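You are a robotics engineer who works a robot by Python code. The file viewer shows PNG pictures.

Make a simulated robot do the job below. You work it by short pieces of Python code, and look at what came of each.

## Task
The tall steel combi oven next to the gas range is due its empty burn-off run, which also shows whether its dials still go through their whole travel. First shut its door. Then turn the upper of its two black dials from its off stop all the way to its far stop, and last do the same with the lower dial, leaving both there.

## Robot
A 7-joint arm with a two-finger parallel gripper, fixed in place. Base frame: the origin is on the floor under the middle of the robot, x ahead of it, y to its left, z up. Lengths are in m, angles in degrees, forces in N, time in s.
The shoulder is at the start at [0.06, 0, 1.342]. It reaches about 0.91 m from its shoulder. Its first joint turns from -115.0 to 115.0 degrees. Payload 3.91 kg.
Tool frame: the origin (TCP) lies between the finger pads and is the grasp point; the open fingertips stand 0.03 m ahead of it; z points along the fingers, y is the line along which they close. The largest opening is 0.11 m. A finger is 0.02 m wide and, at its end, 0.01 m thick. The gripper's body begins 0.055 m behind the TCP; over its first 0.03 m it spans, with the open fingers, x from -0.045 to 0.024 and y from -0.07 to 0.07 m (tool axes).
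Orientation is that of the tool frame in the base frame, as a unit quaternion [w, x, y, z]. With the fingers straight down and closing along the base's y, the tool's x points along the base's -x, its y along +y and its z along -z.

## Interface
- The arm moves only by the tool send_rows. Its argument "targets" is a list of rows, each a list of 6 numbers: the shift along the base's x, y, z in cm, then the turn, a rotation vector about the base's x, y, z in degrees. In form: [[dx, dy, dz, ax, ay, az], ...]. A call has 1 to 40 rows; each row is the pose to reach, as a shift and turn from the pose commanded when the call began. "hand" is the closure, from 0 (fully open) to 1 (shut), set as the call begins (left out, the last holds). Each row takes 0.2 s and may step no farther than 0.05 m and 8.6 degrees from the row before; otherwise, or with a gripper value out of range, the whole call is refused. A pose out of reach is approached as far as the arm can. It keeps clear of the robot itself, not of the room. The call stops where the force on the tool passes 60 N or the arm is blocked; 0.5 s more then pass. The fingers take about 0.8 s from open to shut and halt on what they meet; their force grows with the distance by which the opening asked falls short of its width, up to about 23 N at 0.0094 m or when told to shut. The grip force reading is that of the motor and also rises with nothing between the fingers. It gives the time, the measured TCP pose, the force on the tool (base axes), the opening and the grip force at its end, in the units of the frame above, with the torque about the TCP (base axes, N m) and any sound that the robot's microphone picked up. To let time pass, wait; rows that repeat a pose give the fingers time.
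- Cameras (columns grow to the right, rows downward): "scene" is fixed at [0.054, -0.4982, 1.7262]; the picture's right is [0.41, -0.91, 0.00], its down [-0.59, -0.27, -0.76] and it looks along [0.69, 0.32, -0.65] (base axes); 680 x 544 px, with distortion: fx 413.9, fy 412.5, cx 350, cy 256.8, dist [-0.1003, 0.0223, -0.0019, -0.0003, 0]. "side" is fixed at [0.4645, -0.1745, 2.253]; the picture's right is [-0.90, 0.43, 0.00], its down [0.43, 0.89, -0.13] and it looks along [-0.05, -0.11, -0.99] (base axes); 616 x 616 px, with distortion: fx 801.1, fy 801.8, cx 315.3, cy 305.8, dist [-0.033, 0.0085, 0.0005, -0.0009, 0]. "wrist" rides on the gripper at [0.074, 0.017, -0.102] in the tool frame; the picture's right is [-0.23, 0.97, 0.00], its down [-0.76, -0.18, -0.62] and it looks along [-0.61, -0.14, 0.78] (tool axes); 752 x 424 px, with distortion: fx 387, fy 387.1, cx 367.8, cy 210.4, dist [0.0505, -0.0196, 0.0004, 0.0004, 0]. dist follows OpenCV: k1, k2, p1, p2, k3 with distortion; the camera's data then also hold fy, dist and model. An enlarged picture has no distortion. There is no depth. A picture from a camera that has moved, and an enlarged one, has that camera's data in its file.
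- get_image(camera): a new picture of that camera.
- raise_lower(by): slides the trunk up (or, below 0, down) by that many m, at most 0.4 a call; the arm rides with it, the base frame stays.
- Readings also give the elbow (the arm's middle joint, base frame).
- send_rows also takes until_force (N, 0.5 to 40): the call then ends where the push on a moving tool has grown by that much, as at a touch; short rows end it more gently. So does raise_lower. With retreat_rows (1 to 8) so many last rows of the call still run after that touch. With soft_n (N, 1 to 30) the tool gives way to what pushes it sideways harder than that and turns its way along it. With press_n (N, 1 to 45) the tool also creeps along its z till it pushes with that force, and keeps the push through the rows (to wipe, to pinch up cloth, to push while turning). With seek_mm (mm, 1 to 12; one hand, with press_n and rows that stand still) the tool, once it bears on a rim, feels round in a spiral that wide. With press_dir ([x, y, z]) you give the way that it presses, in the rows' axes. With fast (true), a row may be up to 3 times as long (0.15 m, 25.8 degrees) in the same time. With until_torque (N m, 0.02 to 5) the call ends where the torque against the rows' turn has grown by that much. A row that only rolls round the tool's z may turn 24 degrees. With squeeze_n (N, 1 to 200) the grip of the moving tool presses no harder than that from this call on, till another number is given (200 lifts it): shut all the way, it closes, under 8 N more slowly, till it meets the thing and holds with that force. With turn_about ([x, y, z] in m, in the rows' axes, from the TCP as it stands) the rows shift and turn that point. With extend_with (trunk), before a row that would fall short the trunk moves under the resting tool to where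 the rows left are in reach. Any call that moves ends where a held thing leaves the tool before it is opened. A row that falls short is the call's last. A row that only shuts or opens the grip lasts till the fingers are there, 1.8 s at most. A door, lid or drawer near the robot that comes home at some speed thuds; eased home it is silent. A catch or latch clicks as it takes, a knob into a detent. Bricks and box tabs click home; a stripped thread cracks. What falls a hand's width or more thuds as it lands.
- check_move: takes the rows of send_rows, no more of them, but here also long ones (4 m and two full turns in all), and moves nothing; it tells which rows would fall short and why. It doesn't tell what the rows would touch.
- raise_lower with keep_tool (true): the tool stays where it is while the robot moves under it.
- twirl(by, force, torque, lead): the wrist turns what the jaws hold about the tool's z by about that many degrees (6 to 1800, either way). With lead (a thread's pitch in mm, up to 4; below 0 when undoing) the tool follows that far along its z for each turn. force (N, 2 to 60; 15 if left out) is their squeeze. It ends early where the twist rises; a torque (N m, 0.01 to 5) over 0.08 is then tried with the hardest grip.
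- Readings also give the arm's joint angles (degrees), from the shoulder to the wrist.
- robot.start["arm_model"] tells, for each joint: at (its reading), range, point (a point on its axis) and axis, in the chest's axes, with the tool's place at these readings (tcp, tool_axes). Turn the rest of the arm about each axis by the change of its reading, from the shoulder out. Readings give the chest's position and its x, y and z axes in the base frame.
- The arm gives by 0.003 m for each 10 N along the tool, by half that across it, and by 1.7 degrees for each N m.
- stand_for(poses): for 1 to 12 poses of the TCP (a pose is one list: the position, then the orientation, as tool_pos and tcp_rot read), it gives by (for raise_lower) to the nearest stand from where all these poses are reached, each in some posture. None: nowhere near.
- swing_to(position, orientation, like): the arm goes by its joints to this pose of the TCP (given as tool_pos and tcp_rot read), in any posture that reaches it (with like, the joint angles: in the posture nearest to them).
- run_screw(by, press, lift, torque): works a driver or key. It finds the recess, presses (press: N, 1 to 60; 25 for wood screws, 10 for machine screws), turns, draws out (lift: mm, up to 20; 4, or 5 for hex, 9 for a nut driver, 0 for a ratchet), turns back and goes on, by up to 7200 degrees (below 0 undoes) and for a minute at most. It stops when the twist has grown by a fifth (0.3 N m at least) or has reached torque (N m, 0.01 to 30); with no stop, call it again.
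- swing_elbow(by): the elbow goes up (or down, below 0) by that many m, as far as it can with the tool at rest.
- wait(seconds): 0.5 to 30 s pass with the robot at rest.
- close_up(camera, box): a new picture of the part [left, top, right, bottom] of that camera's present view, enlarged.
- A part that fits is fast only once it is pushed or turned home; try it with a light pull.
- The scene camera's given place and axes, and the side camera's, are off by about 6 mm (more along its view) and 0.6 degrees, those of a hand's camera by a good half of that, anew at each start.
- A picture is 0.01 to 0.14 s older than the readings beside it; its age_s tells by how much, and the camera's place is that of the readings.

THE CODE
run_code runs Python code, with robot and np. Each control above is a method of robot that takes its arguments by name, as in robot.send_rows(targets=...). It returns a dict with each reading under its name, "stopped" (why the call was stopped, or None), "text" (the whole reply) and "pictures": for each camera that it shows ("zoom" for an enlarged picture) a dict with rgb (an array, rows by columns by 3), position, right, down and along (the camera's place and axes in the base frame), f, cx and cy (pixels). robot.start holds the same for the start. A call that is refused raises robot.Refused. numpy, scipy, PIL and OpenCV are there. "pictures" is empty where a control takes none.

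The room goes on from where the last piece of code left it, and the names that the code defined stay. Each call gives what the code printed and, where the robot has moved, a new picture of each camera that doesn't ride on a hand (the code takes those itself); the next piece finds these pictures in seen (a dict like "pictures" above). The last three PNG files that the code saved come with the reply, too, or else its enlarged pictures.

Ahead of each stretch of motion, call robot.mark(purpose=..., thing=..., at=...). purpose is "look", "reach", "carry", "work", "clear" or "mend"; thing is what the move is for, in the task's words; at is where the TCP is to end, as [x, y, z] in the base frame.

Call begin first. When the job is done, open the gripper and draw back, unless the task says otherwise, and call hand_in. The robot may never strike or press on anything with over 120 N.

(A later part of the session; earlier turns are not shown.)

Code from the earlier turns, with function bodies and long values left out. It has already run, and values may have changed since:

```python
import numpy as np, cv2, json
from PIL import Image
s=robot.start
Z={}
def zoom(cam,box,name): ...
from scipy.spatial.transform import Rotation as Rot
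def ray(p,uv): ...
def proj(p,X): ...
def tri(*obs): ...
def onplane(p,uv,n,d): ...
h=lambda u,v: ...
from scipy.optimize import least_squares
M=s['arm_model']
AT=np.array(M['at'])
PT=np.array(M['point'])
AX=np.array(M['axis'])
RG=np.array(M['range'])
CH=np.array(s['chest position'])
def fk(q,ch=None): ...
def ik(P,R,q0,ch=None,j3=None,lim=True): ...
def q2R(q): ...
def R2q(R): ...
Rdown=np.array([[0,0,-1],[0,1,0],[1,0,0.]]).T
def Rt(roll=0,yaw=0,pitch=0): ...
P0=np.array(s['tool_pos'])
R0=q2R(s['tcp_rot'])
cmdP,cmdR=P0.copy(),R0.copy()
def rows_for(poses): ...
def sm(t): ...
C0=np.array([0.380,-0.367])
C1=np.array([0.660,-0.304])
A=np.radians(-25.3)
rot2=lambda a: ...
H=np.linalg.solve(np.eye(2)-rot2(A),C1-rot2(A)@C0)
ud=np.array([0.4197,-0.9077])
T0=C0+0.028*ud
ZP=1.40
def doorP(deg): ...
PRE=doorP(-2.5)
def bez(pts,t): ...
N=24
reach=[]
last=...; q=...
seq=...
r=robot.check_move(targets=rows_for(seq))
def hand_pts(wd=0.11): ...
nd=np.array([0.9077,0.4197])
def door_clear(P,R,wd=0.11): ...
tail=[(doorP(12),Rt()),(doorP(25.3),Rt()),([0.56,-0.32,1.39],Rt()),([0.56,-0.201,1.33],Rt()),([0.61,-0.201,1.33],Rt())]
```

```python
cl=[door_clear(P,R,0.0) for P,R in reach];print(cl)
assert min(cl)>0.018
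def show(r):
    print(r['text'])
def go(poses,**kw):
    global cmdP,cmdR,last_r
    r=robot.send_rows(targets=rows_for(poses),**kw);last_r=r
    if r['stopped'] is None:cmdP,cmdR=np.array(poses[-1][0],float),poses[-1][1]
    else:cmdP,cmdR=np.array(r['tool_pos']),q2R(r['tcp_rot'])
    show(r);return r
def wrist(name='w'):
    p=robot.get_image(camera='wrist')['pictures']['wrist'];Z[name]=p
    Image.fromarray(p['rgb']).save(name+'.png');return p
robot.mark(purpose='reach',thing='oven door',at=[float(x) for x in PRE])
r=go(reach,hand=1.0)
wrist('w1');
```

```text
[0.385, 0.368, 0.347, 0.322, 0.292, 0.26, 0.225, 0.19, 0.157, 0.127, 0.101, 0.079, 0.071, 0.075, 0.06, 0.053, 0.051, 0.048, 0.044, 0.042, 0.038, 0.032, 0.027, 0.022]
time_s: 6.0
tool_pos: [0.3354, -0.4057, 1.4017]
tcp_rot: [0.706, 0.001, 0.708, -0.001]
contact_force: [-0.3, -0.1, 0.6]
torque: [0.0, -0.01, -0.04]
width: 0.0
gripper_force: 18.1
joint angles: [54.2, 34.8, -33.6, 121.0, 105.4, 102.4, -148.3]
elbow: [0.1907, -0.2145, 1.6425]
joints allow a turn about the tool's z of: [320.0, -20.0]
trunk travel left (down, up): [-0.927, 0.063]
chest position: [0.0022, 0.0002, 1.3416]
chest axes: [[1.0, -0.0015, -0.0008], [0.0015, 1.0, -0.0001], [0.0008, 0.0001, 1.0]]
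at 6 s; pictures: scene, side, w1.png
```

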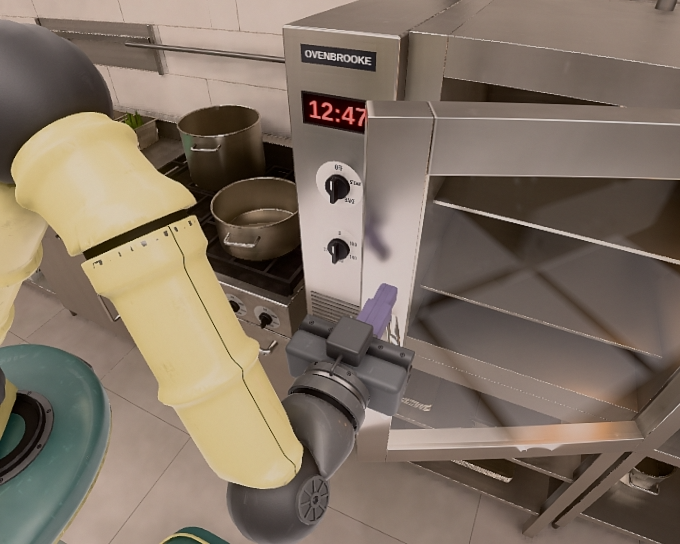

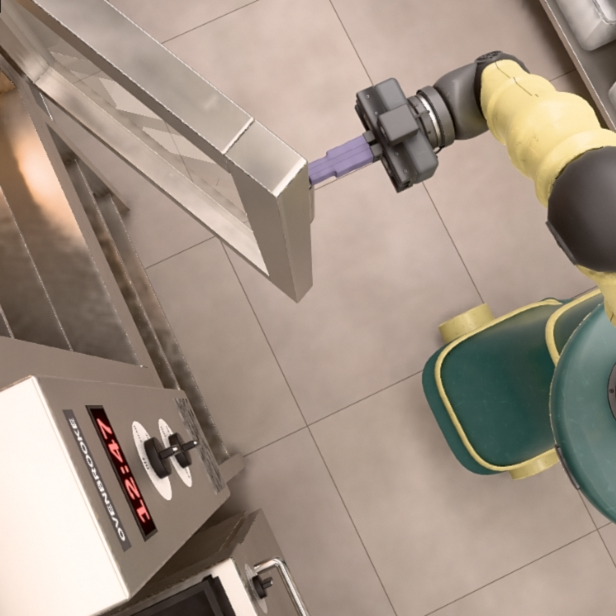

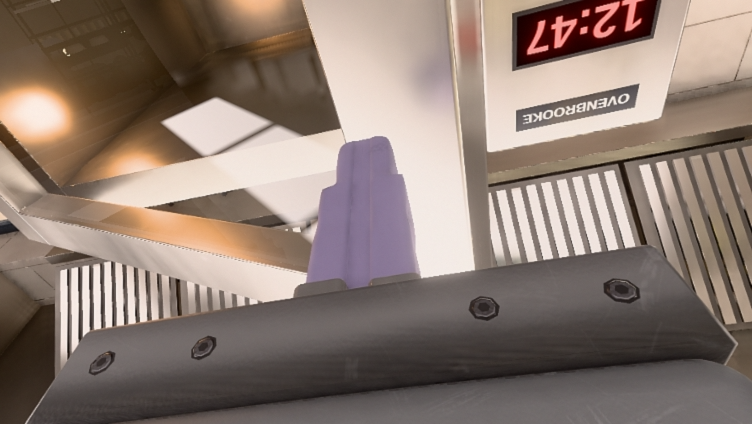

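```python
steps=[.5,.6,.6,.6,.7,.9,1.2,1.5,1.6,1.6,1.6,1.6,1.6,1.6,1.5,1.4,1.3,1.1,1.0,.9,.7,.6,.5]
ang=-2.5+np.cumsum(steps);print(ang[-1])
robot.mark(purpose='work',thing='oven door',at=[float(x) for x in doorP(25.3)])
r=go([(doorP(a),Rt()) for a in ang])
if r['stopped'] is None and np.linalg.norm(r['contact_force'])<25:
    r=go([(doorP(a),Rt()) for a in np.arange(ang[-1]+.3,26.6,.3)],until_force=15)
wrist('w2');zoom('side',[0,290,150,440],'si_door');zoom('scene',[330,0,530,160],'sc_top')
```

```text
22.7
time_s: 10.9
tool_pos: [0.6014, -0.3324, 1.3986]
tcp_rot: [0.707, 0.0, 0.708, 0.0]
contact_force: [-0.1, 0.1, 0.4]
torque: [0.04, -0.02, -0.01]
width: 0.0
gripper_force: 17.7
joint angles: [29.8, 38.2, -20.7, 108.0, 132.6, 74.2, -145.5]
elbow: [0.2879, -0.1449, 1.6263]
joints allow a turn about the tool's z of: [360.0, -70.0]
trunk travel left (down, up): [-0.927, 0.063]
chest position: [0.0019, -0.0001, 1.3416]
chest axes: [[1.0, 0.0, -0.0003], [0.0, 1.0, 0.0001], [0.0003, -0.0001, 1.0]]
heard: click
time_s: 13.7
tool_pos: [0.6247, -0.3337, 1.4003]
tcp_rot: [0.707, 0.0, 0.707, 0.0]
contact_force: [-6.9, 1.0, 0.1]
torque: [-0.04, -0.06, 0.02]
width: 0.0
gripper_force: 17.9
joint angles: [28.6, 39.9, -20.0, 104.0, 134.1, 71.4, -144.3]
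elbow: [0.2972, -0.1423, 1.6178]
joints allow a turn about the tool's z of: [360.0, -70.0]
trunk travel left (down, up): [-0.927, 0.063]
chest position: [-0.0017, 0.0008, 1.3426]
chest axes: [[1.0, 0.0001, 0.0007], [-0.0001, 1.0, 0.0], [-0.0007, 0.0, 1.0]]
stopped in row 11: the force on the tool changed by as much as was asked; the commanded pose now lies on the row's line, as far along as the tool got
si_door (616, 616, 3) {'position': array([ 0.4645, -0.1745,  2.253 ]), 'right': array([-0.902 ,  0.4318,  0.    ]), 'down': array([ 0.4283,  0.8947, -0.127 ]), 'along': array([-0.0549, -0.1146, -0.9919]), 'f': 3261.7, 'cx': 1289.5, 'cy': 66.2, 'age_s': 0.041}
sc_top (545, 680, 3) {'position': array([ 0.054 , -0.4982,  1.7262]), 'right': array([ 0.4149, -0.9099,  0.    ]), 'down': array([-0.5917, -0.2698, -0.7597]), 'along': array([ 0.6912,  0.3152, -0.6503]), 'f': 1297.5, 'cx': 74.2, 'cy': 851.1, 'age_s': 0.04}
at 14 s; pictures: scene, side, w2.png, si_door.png, sc_top.png
```

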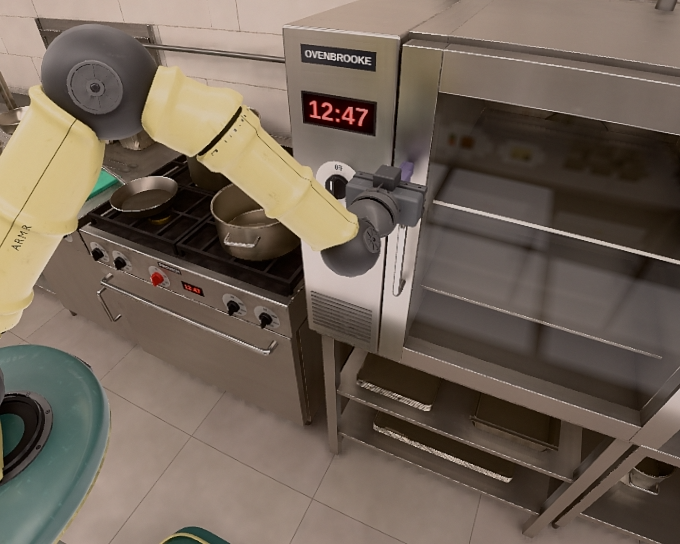

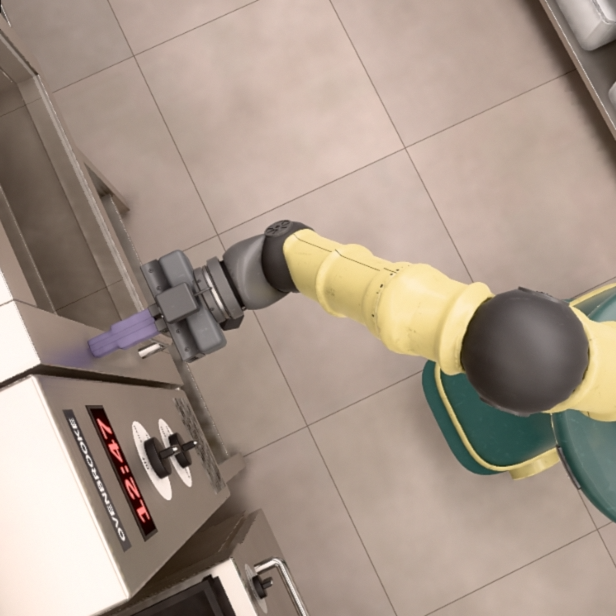

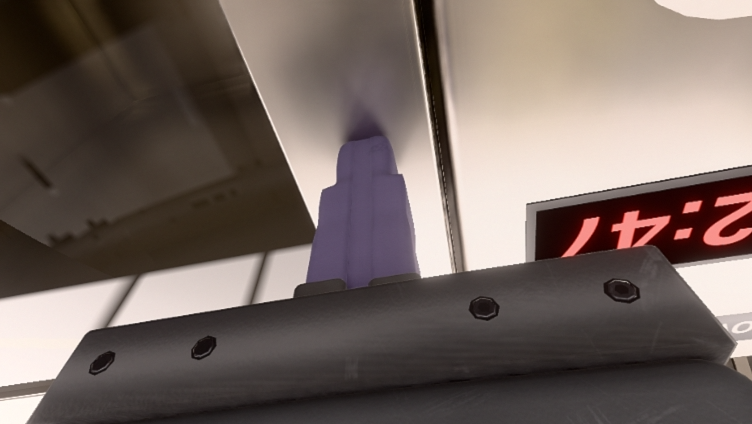

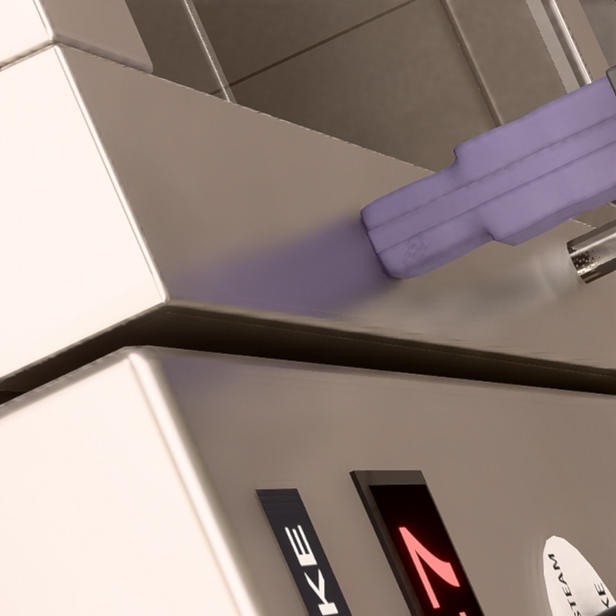

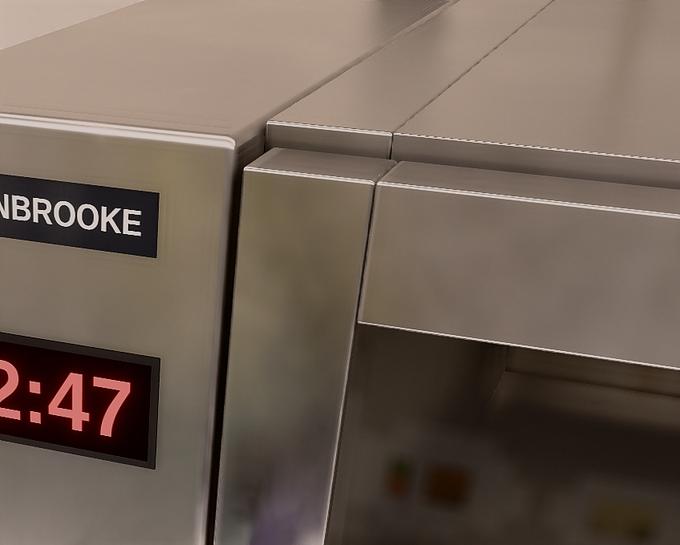

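```python
print('door corner',tri((Z['sc_top'],(245,168)),(Z['si_door'],(166,301))),'seam',tri((Z['sc_top'],(377,182)),(Z['si_door'],(55,43))),'panel corner',tri((Z['sc_top'],(232,140)),(Z['si_door'],(138,351))))
from scipy.optimize import minimize
def knob_model(v):
    xb,y,z,rad,hd,hb,t,L=v
    a=np.linspace(0,2*np.pi,48,endpoint=False)
    cyl=np.vstack([np.c_[np.full(48,x),y+rr*np.cos(a),z+rr*np.sin(a)] for x,rr in((xb,rad),(xb-hd+.0015,rad),(xb-hd,rad-.0015))])
    b=.002;bar=[]
    for sy in(-1,1):
        for sz in(-1,1):
            for x,iy,iz in((xb-hd,0,b),(xb-hd,b,0),(xb-hd-hb+b,0,b),(xb-hd-hb+b,b,0),(xb-hd-hb,b,b)):
                bar.append([x,y+sy*(t/2-iy),z+sz*(L/2-iz)])
    return cyl,np.array(bar)
def rend(p,v,off=(0,0)):
    m=np.zeros(p['rgb'].shape[:2],np.uint8)
    for X in knob_model(v):
        uv=proj(p,X)+off;hull=cv2.convexHull((uv*16).astype(np.int32));cv2.fillConvexPoly(m,hull,255,cv2.LINE_AA,4)
    return m/255.
def dark(p,boxes):
    g=p['rgb'].astype(float).mean(2);m=(g<95).astype(np.uint8);roi=np.zeros_like(m)
    for b in boxes:cv2.fillPoly(roi,[np.array(b,np.int32)],1)
    m=m*roi;m=cv2.morphologyEx(m,cv2.MORPH_OPEN,np.ones((5,5),np.uint8))
    from scipy.ndimage import binary_fill_holes
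    return binary_fill_holes(m).astype(float)
m1=dark(Z['sc_d'],[[(240,90),(370,90),(370,240),(240,240)],[(255,360),(370,360),(370,490),(255,490)]])
m2=dark(Z['si_d'],[[(150,225),(350,165),(480,225),(440,380),(245,455)]])
wt=np.ones_like(m2);cv2.fillPoly(wt,[np.array([(225,205),(300,205),(345,175),(480,215),(480,280),(435,360),(375,300),(320,420)],np.int32)],0)
def cost(u):
    u=u/1000;a=u[:8];b=np.r_[u[0],u[8:15]];off=np.array([.43,.9])*u[15]*4800
    return np.abs(np.maximum(rend(Z['sc_d'],a),rend(Z['sc_d'],b))-m1).sum()+0.4*(wt*np.abs(np.maximum(rend(Z['si_d'],a,off),rend(Z['si_d'],b,off))-m2)).sum()+3e8*((a[0]-a[4]-a[5]-.6255)**2+(b[0]-b[4]-b[5]-.6245)**2)
u0=np.array([656,-201.3,1330,24,13,18,12,48,-201.5,1183,24,13,18,12,48,0.])
res=minimize(cost,u0,method='Powell',options=dict(maxiter=12,xtol=.02));print(res.x.round(1),res.fun)
u=res.x/1000;KA=u[:8];KB=np.r_[u[0],u[8:15]]
for nm,off in(('sc_d',0),('si_d',np.array([.43,.9])*u[15]*4800)):
    im=Z[nm]['rgb'].copy()
    for v in(KA,KB):
        for X in knob_model(v):cv2.polylines(im,[cv2.convexHull((proj(Z[nm],X)+off).astype(np.int32))],True,(0,255,0),1)
    Image.fromarray(im).save('o_'+nm+'.png')
Pm=np.array(last_r['tool_pos']);Rm=q2R(last_r['tcp_rot'])
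X=np.array([[sx,sy,z] for sx in(-.01,.01) for sy in(-.01,0,.01) for z in(.03,0,-.03)])@Rm.T+Pm
im=Z['si_door']['rgb'].copy()
for uv in proj(Z['si_door'],X):cv2.circle(im,tuple(int(x) for x in uv),2,(0,255,0),-1)
im2=Z['w2']['rgb'].copy()
for uv in proj(Z['w2'],X):cv2.circle(im2,tuple(int(x) for x in uv),2,(0,255,0),-1)
o=np.zeros((616,616+752,3),np.uint8);o[:,:616]=im;o[:424,616:]=im2
Image.fromarray(o).save('o_f.png')
```

```text
door corner (array([ 0.6558, -0.3068,  1.584 ]), [0.0007, 0.0007]) seam (array([ 0.6555, -0.3657,  1.5842]), [0.0007, 0.0007]) panel corner (array([ 0.6621, -0.298 ,  1.593 ]), [0.0009, 0.0009])
[ 655.2 -200.8 1327.7   23.3   11.8   17.8    8.8   46.7 -200.5 1179.
   23.    12.9   17.7    8.5   46.1   -1.2] 731.1906809984552
at 14 s; pictures: o_sc_d.png, o_si_d.png, o_f.png
```

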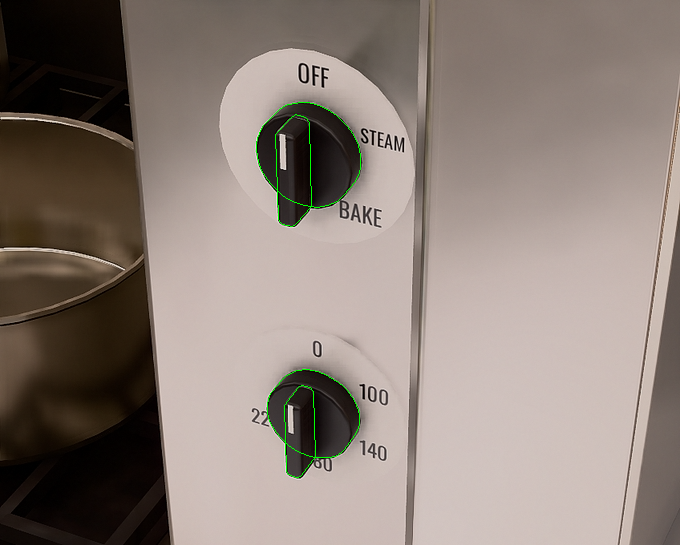

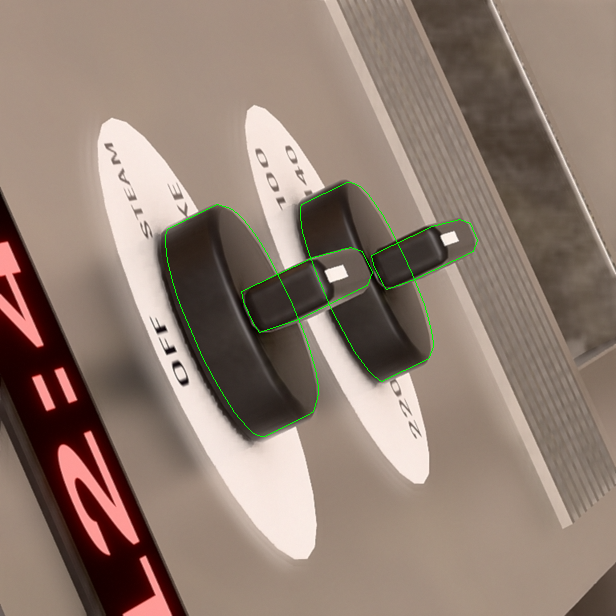

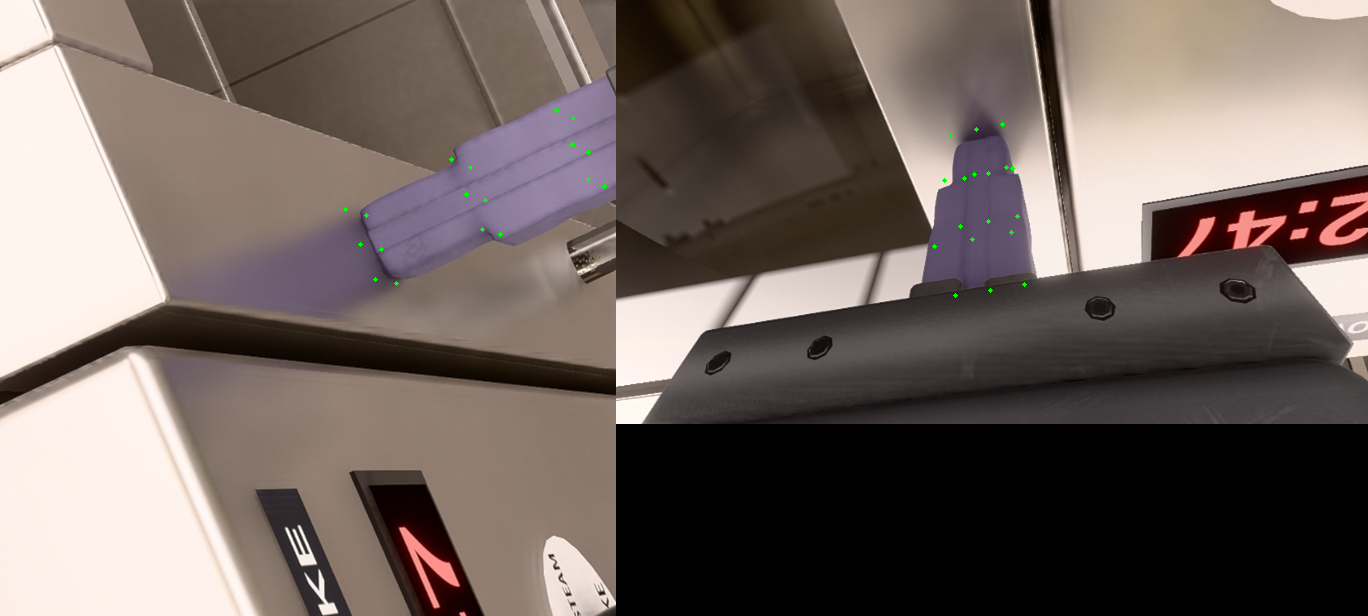

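```python
cmdP=np.array([0.6255,-0.3321,1.400]);cmdR=Rt()
UP=np.array([0.570,-0.201,1.328])
robot.mark(purpose='reach',thing='upper dial',at=[0.611,-0.201,1.328])
N=11;path=[]
for i in range(1,N+1):
    t=i/N;u=.4*t+.6*sm(t)
    path.append((bez([cmdP,[0.555,-0.332,1.40],[0.525,-0.201,1.328],UP],u),Rt()))
r=go(path,hand=0.66)
wrist('w3');zoom('wrist',[250,0,470,200],'w3z');zoom('side',[115,385,245,515],'si3')
```

```text
time_s: 16.3
tool_pos: [0.5705, -0.2022, 1.3274]
tcp_rot: [0.707, 0.0, 0.707, 0.0]
contact_force: [0.0, -0.8, 0.7]
torque: [-0.01, 0.02, -0.01]
width: 0.037
gripper_force: 0.0
joint angles: [20.3, 39.1, -16.1, 130.8, 147.5, 85.9, -165.4]
elbow: [0.3129, -0.1038, 1.6211]
joints allow a turn about the tool's z of: [360.0, -50.0]
trunk travel left (down, up): [-0.927, 0.063]
chest position: [-0.0005, -0.0003, 1.341]
chest axes: [[1.0, 0.0, -0.0001], [0.0, 1.0, 0.0], [0.0001, 0.0, 1.0]]
w3z (421, 752, 3) {'position': array([ 0.4679, -0.1845,  1.253 ]), 'right': array([0.0005, 0.9736, 0.2281]), 'down': array([-0.6217, -0.1784,  0.7627]), 'along': array([ 0.7833, -0.1422,  0.6052]), 'f': 824.6, 'cx': 392.4, 'cy': 442.7, 'age_s': 0.03}
si3 (616, 616, 3) {'position': array([ 0.4645, -0.1745,  2.253 ]), 'right': array([-0.902 ,  0.4318,  0.    ]), 'down': array([ 0.4283,  0.8947, -0.127 ]), 'along': array([-0.0549, -0.1146, -0.9919]), 'f': 3778.5, 'cx': 947.3, 'cy': -373.3, 'age_s': 0.04}
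at 16 s; pictures: scene, side, w3.png, w3z.png, si3.png
```

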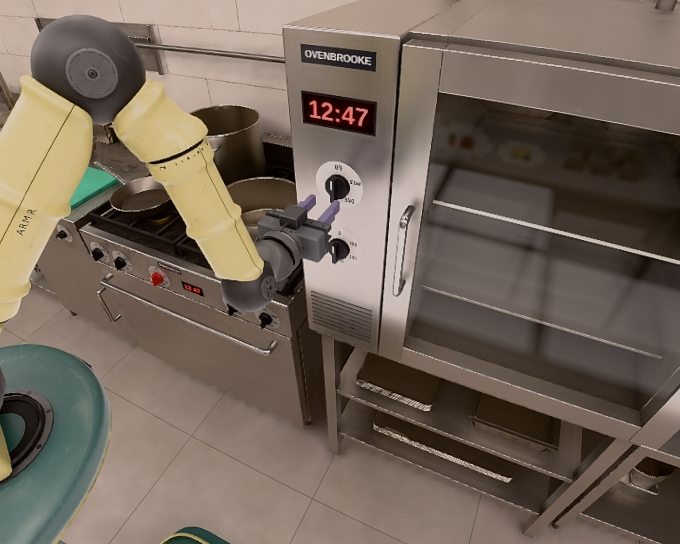

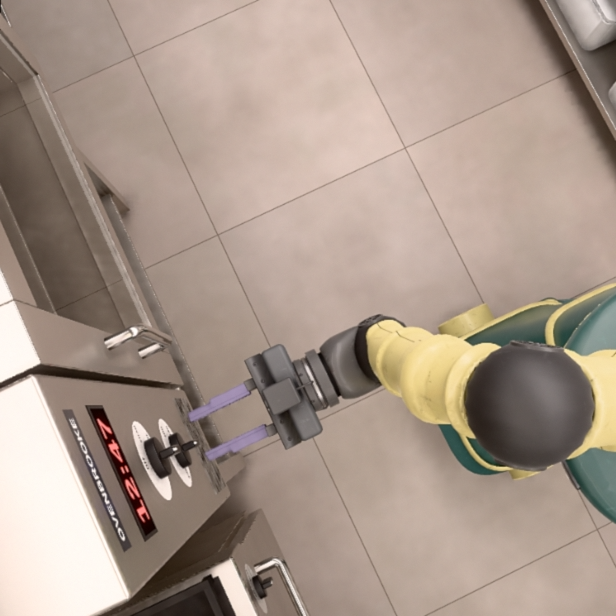

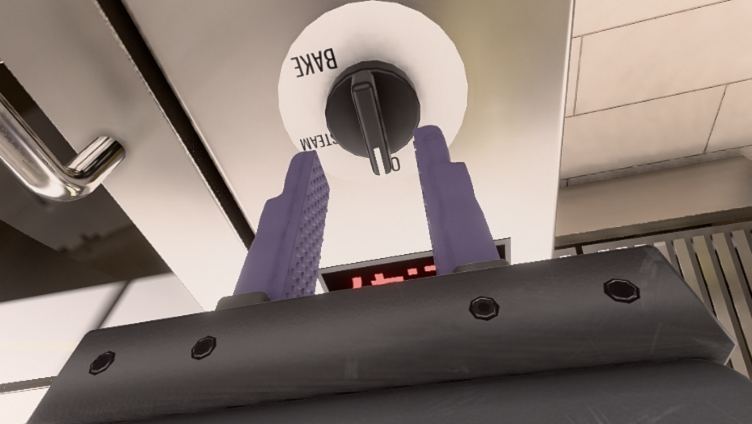

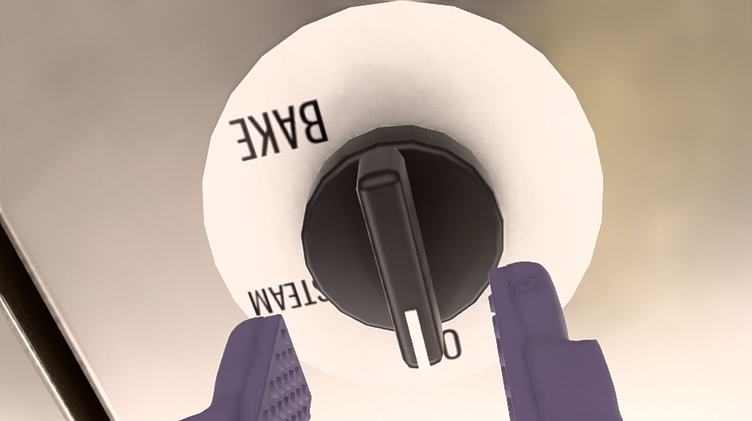

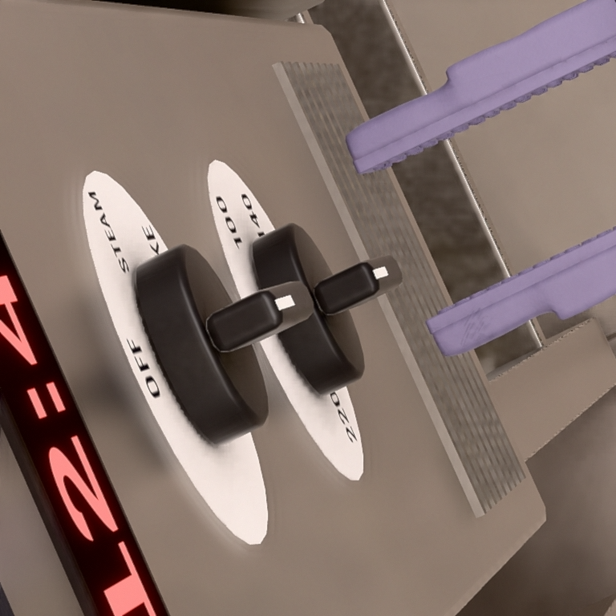

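```python
zoom('scene',[280,150,390,240],'sc3')
print('mark top',tri((Z['sc_d'],(282,135)),(Z['w3z'],(423,368))),tri((Z['si_d'],(328,275)),(Z['w3z'],(423,368))))
print('mark bot',tri((Z['sc_d'],(283.5,169)),(Z['w3z'],(410,310))),tri((Z['si_d'],(346,270)),(Z['w3z'],(410,310))))
print('BAKE',tri((Z['sc_d'],(360,214)),(Z['w3z'],(280,130))))
Pm=np.array(last_r['tool_pos']);Rm=q2R(last_r['tcp_rot']);wd=last_r['width']
X=np.array([[sx,sy*(wd/2+k),z] for sx in(-.01,.01) for sy in(-1,1) for k in(0,.01) for z in(.03,0)])@Rm.T+Pm
for nm in('sc3','w3z','si3'):
    im=cv2.resize(Z[nm]['rgb'],None,fx=2,fy=2,interpolation=cv2.INTER_CUBIC)
    for uv in proj(Z[nm],X):cv2.circle(im,tuple(int(2*x+1) for x in uv),2,(0,255,0),-1)
    for Y in knob_model(KA):cv2.polylines(im,[cv2.convexHull((proj(Z[nm],Y)*2+1).astype(np.int32))],True,(0,255,0),1)
    Image.fromarray(im).save('o_'+nm+'.png')
```

```text
sc3 (545, 680, 3) {'position': array([ 0.054 , -0.4982,  1.7262]), 'right': array([ 0.4149, -0.9099,  0.    ]), 'down': array([-0.5917, -0.2698, -0.7597]), 'along': array([ 0.6912,  0.3152, -0.6503]), 'f': 2474.6, 'cx': 430.3, 'cy': 645.8, 'age_s': 0.04}
mark top (array([ 0.6227, -0.2016,  1.3531]), [0.0006, 0.0006]) (array([ 0.6253, -0.2016,  1.3551]), [0.0002, 0.0002])
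mark bot (array([ 0.6218, -0.2016,  1.3373]), [0.0011, 0.0011]) (array([ 0.6245, -0.2013,  1.3394]), [0.0003, 0.0003])
BAKE (array([ 0.6521, -0.2235,  1.3034]), [0.0019, 0.0019])
at 16 s; pictures: o_sc3.png, o_w3z.png, o_si3.png
```

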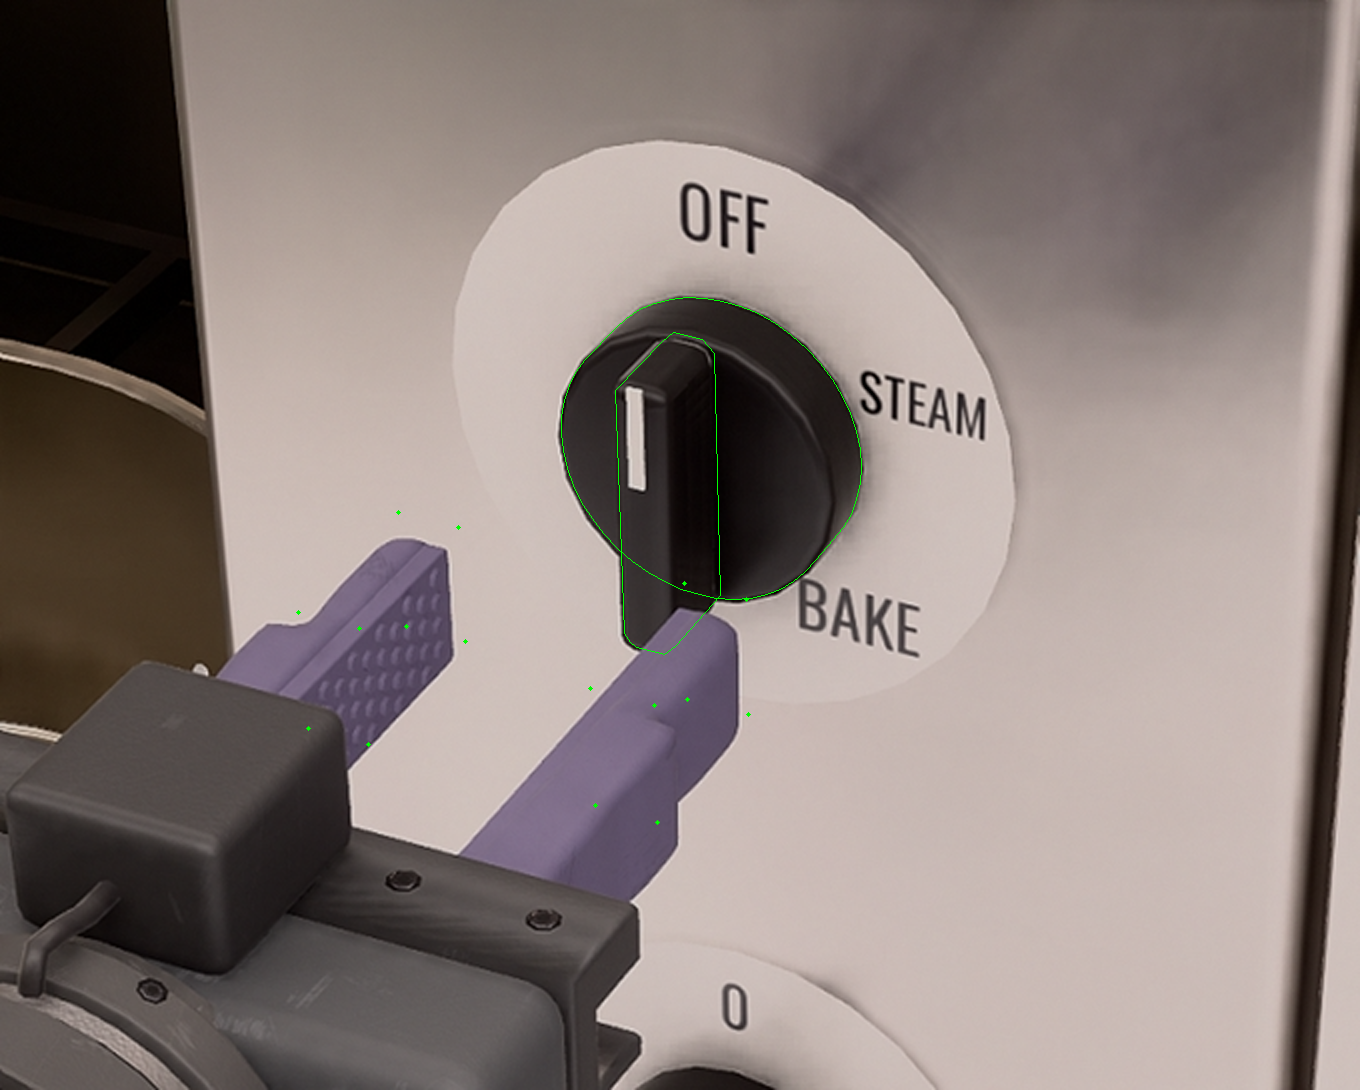

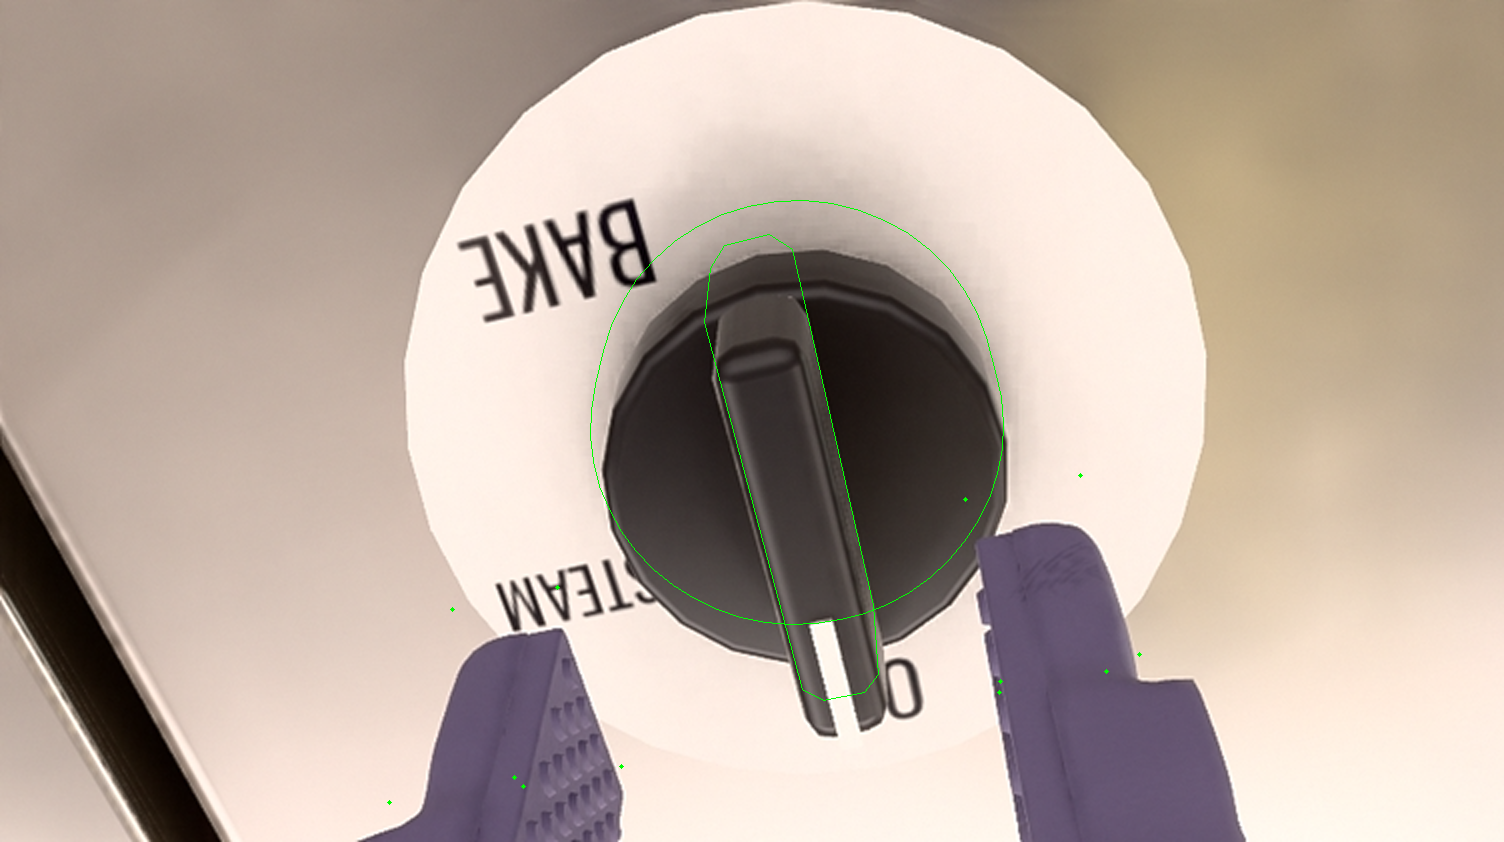

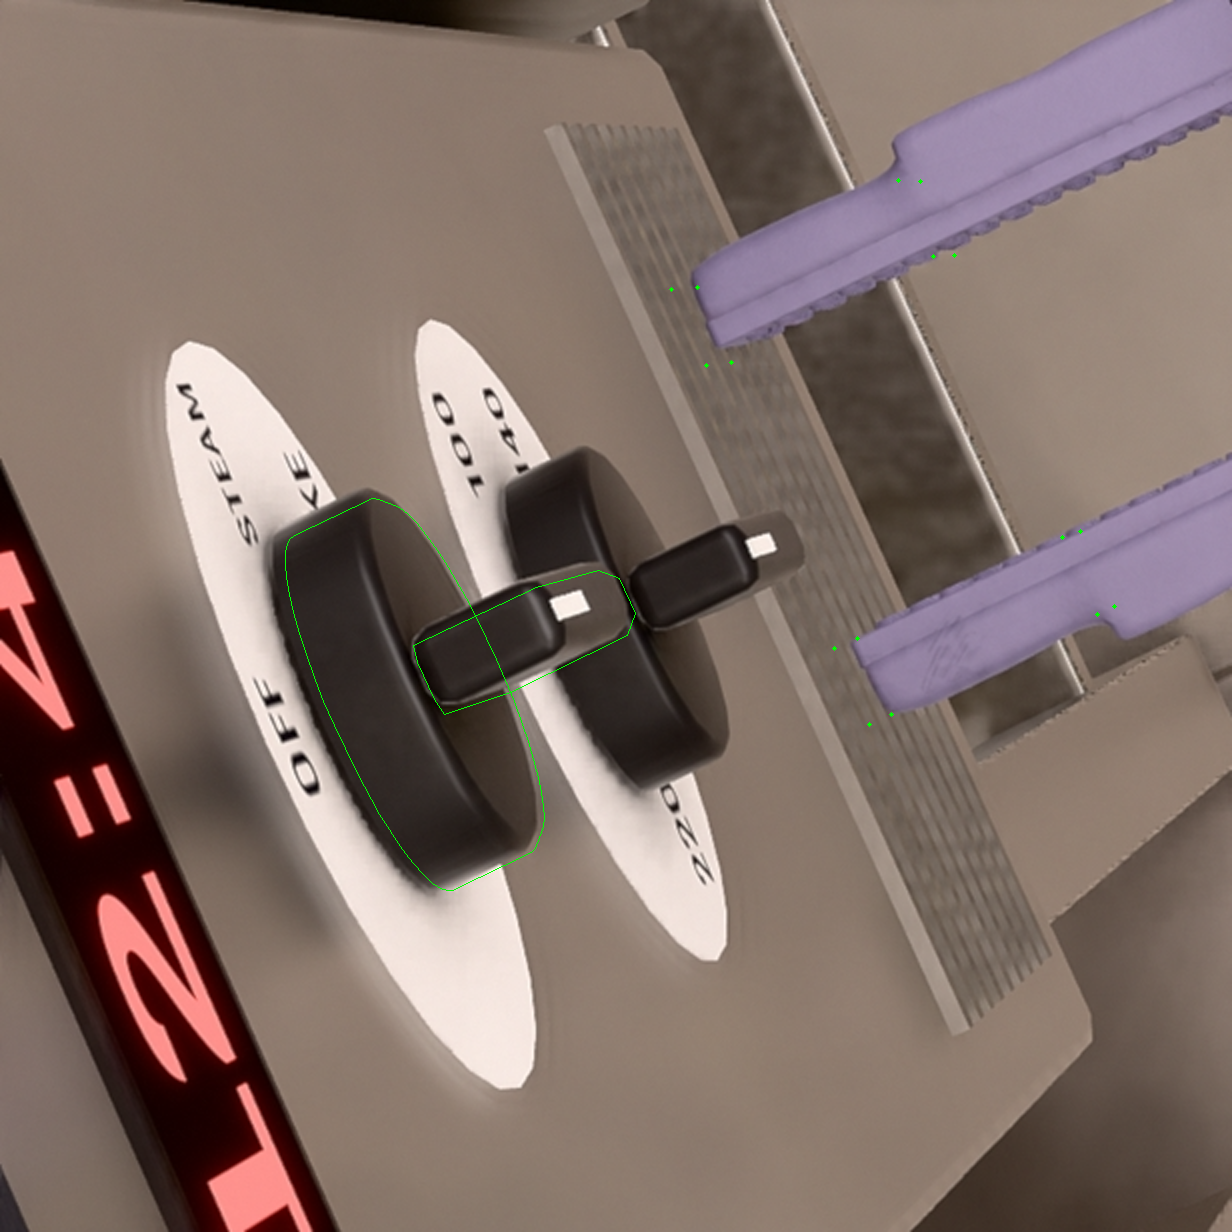

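```python
def tp(sx,sy):return Pm+Rm@np.array([sx*.0092,sy*(wd/2+.0008),.03])
obs={'sc3':[((446,549),tp(-1,1)),((453,654),tp(1,1)),((680,608),tp(-1,-1))],
     'w3z':[((562,628),tp(1,-1)),((622,797),tp(-1,-1)),((977,543),tp(1,1))],
     'si3':[((720,347),tp(-1,-1)),((853,642),tp(-1,1))]}
COR={};ZC={}
for nm,ob in obs.items():
    ds=[]
    for uv,X in ob:
        o,v=ray(Z[nm],h(*uv));ds.append((X-o)-v*((X-o)@v))
    COR[nm]=np.mean(ds,0);print(nm,np.array(ds)*1000)
    ZC[nm]=dict(Z[nm]);ZC[nm]['position']=Z[nm]['position']+COR[nm]
mt=tri((ZC['sc3'],h(634,388)),(ZC['w3z'],h(848,735)),(ZC['si3'],h(555,607)))
mb=tri((ZC['sc3'],h(637,489)),(ZC['w3z'],h(821,622)),(ZC['si3'],h(585,600)))
print(mt,mb)
print('shift',mt[0]-[0.6256,-0.2013,1.3514],mb[0]-[0.625,-0.2014,1.3349])
sh=(mt[0]-[0.6256,-0.2013,1.3514]+mb[0]-[0.625,-0.2014,1.3349])/2
xp=0.6572+sh[0]
def circ(p,uvs,x):
    X=np.array([onplane(p,uv,[1,0,0],x) for uv in uvs])[:,1:]
    f=least_squares(lambda c:np.linalg.norm(X-c[:2],axis=1)-c[2],np.r_[X.mean(0),.04]);return f.x,np.abs(f.fun).max()
print(circ(ZC['w3z'],[h(*a) for a in[(805,2),(605,52),(463,187),(405,360),(430,528),(1003,50),(1149,183),(1207,355),(1181,525),(800,773)]],xp))
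c,_=circ(ZC['sc3'],[h(*a) for a in[(662,140),(548,166),(471,252),(453,368),(469,433),(795,170),(915,256),(992,374),(1014,502),(985,610),(900,682)]],xp);print(c,_)
for nm,uv in(('OFF',(724,217)),('STEAM',(924,405)),('BAKE',(858,618))):
    X=onplane(ZC['sc3'],h(*uv),[1,0,0],xp);print(nm,np.degrees(np.arctan2(-(X[1]-c[0]),X[2]-c[1])))
```

```text
sc3 [[ 1.8818 -0.4206  2.2765]
 [ 1.8919 -0.3599  2.2347]
 [ 1.9092 -0.5433  2.2689]]
w3z [[ 1.2941 -0.2941 -2.663 ]
 [ 1.9154 -0.3614 -3.0418]
 [ 1.4452  0.4414 -2.7951]]
si3 [[2.3299 0.4823 0.3147]
 [2.2193 0.4514 0.3195]]
(array([ 0.6281, -0.2012,  1.3532]), [0.0005, 0.0003, 0.0003]) (array([ 0.6271, -0.2012,  1.3371]), [0.0003, 0.0002, 0.0002])
shift [0.0025 0.0001 0.0018] [0.0021 0.0002 0.0022]
(array([-0.2011,  1.331 ,  0.0483]), np.float64(0.0001465902480260739))
[-0.2008  1.3295  0.0486] 0.0004917298130063807
OFF -0.27602971400617005
STEAM 69.58079717323929
BAKE 142.60188063168297
at 16 s; pictures: none, as the robot has not moved
```

```python
GU=np.array([0.6122,-0.2011,1.3302])
def roll_of(r):
    R=q2R(r['tcp_rot'])@Rdown.T;return np.degrees(np.arctan2(R[2,1],R[1,1]))
robot.mark(purpose='reach',thing='upper dial',at=[float(x) for x in GU])
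err=np.array(last_r['tool_pos'])-cmdP;a=cmdP.copy();b=GU-0.6*err
r=go([(a+(b-a)*np.array([t,min(1,1.5*t),min(1,1.5*t)]),Rt()) for t in(.2,.5,.78,.94,1)])
e=GU-np.array(r['tool_pos']);print('miss',e)
if r['stopped'] is None and np.linalg.norm(r['contact_force'])<5 and np.linalg.norm(e)<.003:
    e[np.abs(e)<.0005]=0
    r=go([(cmdP+e,Rt())]*3,hand=1.0)
wrist('w4');zoom('side',[115,385,245,515],'si4')
```

```text
time_s: 17.5
tool_pos: [0.6132, -0.199, 1.3307]
tcp_rot: [0.707, 0.0, 0.707, 0.001]
contact_force: [-0.4, 0.5, 0.7]
torque: [-0.06, -0.01, -0.01]
width: 0.037
gripper_force: 0.0
joint angles: [18.0, 40.4, -15.0, 123.8, 150.4, 80.2, -163.3]
elbow: [0.3234, -0.0967, 1.6138]
joints allow a turn about the tool's z of: [360.0, -40.0]
trunk travel left (down, up): [-0.927, 0.063]
chest position: [-0.0003, -0.0002, 1.341]
chest axes: [[1.0, 0.0, -0.0002], [0.0, 1.0, 0.0], [0.0002, 0.0, 1.0]]
miss [-0.001  -0.0021 -0.0005]
time_s: 18.2
tool_pos: [0.613, -0.2005, 1.3314]
tcp_rot: [0.707, 0.0, 0.708, 0.002]
contact_force: [-0.9, 4.1, 0.5]
mean force: [-0.43, 3.24, 0.37]
torque: [-0.03, 0.03, 0.0]
width: 0.01
gripper_force: 23.0
joint angles: [18.2, 40.5, -15.2, 123.7, 150.0, 80.3, -163.1]
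elbow: [0.3216, -0.0957, 1.613]
joints allow a turn about the tool's z of: [360.0, -40.0]
trunk travel left (down, up): [-0.927, 0.063]
chest position: [0.0006, 0.0002, 1.3417]
chest axes: [[1.0, 0.0002, 0.0], [-0.0002, 1.0, -0.0006], [0.0, 0.0006, 1.0]]
si4 (616, 616, 3) {'position': array([ 0.4645, -0.1745,  2.253 ]), 'right': array([-0.902 ,  0.4318,  0.    ]), 'down': array([ 0.4283,  0.8947, -0.127 ]), 'along': array([-0.0549, -0.1146, -0.9919]), 'f': 3778.5, 'cx': 947.3, 'cy': -373.3, 'age_s': 0.031}
at 18 s; pictures: scene, side, w4.png, si4.png
```

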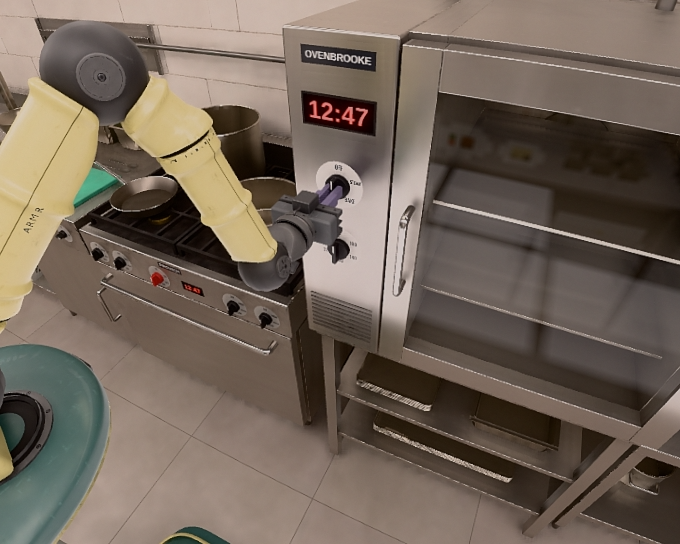

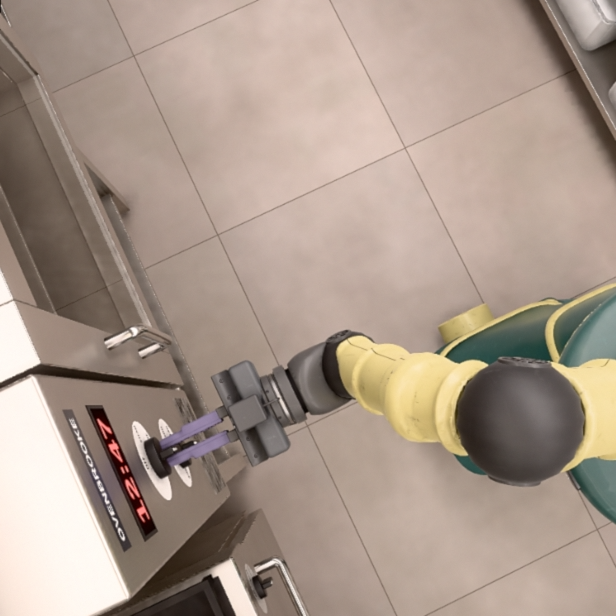

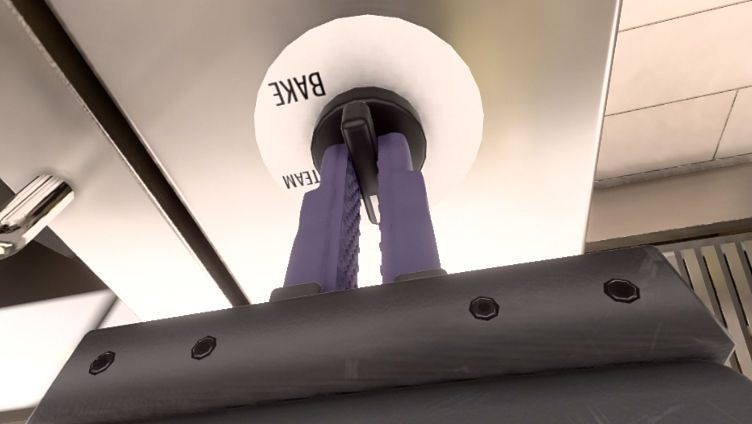

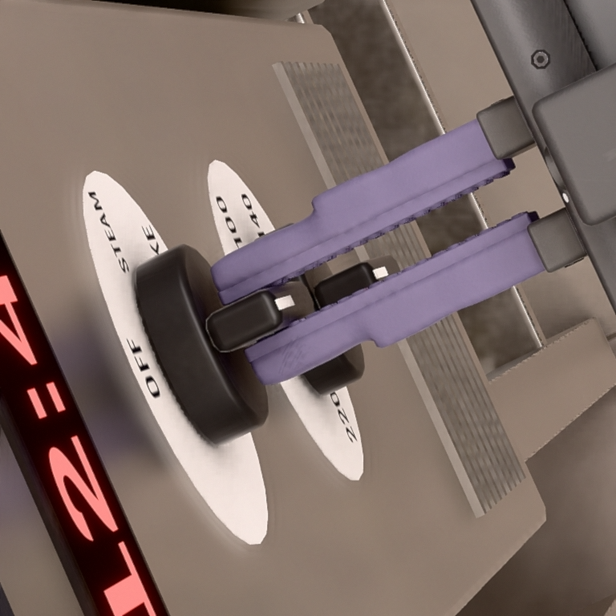

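```python
robot.mark(purpose='work',thing='upper dial',at=[float(x) for x in GU])
angs=np.cumsum([3,6]+[8.4]*13+[7,5,4,3]+[2.2]*12);print(angs)
Pc=cmdP+[0,0.0005,-0.0007]
r=go([(Pc,Rt(a)) for a in angs],until_torque=0.35)
print('roll',roll_of(r))
wrist('w5');zoom('scene',[280,150,390,240],'sc5');zoom('side',[115,385,245,515],'si5')
```

```text
[  3.    9.   17.4  25.8  34.2  42.6  51.   59.4  67.8  76.2  84.6  93.
 101.4 109.8 118.2 125.2 130.2 134.2 137.2 139.4 141.6 143.8 146.  148.2
 150.4 152.6 154.8 157.  159.2 161.4 163.6]
time_s: 23.1
tool_pos: [0.6131, -0.2005, 1.33]
tcp_rot: [0.241, 0.665, 0.24, 0.664]
contact_force: [0.3, 0.1, 0.6]
torque: [-0.13, 0.04, -0.02]
width: 0.01
gripper_force: 22.9
joint angles: [48.2, 42.0, 23.3, 123.9, 148.3, 68.0, -44.5]
elbow: [0.2593, -0.2009, 1.6105]
joints allow a turn about the tool's z of: [270.0, -180.0]
trunk travel left (down, up): [-0.927, 0.063]
chest position: [0.0008, -0.0, 1.3425]
chest axes: [[1.0, -0.0001, -0.0002], [0.0001, 1.0, -0.0001], [0.0002, 0.0001, 1.0]]
heard: click, click
stopped in row 22: the torque grew by the amount asked; the commanded pose is now the measured one
roll 140.20691502452794
sc5 (545, 680, 3) {'position': array([ 0.054 , -0.4982,  1.7262]), 'right': array([ 0.4149, -0.9099,  0.    ]), 'down': array([-0.5917, -0.2698, -0.7597]), 'along': array([ 0.6912,  0.3152, -0.6503]), 'f': 2474.6, 'cx': 430.3, 'cy': 645.8, 'age_s': 0.031}
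si5 (616, 616, 3) {'position': array([ 0.4645, -0.1745,  2.253 ]), 'right': array([-0.902 ,  0.4318,  0.    ]), 'down': array([ 0.4283,  0.8947, -0.127 ]), 'along': array([-0.0549, -0.1146, -0.9919]), 'f': 3778.5, 'cx': 947.3, 'cy': -373.3, 'age_s': 0.032}
at 23 s; pictures: scene, side, w5.png, sc5.png, si5.png
```

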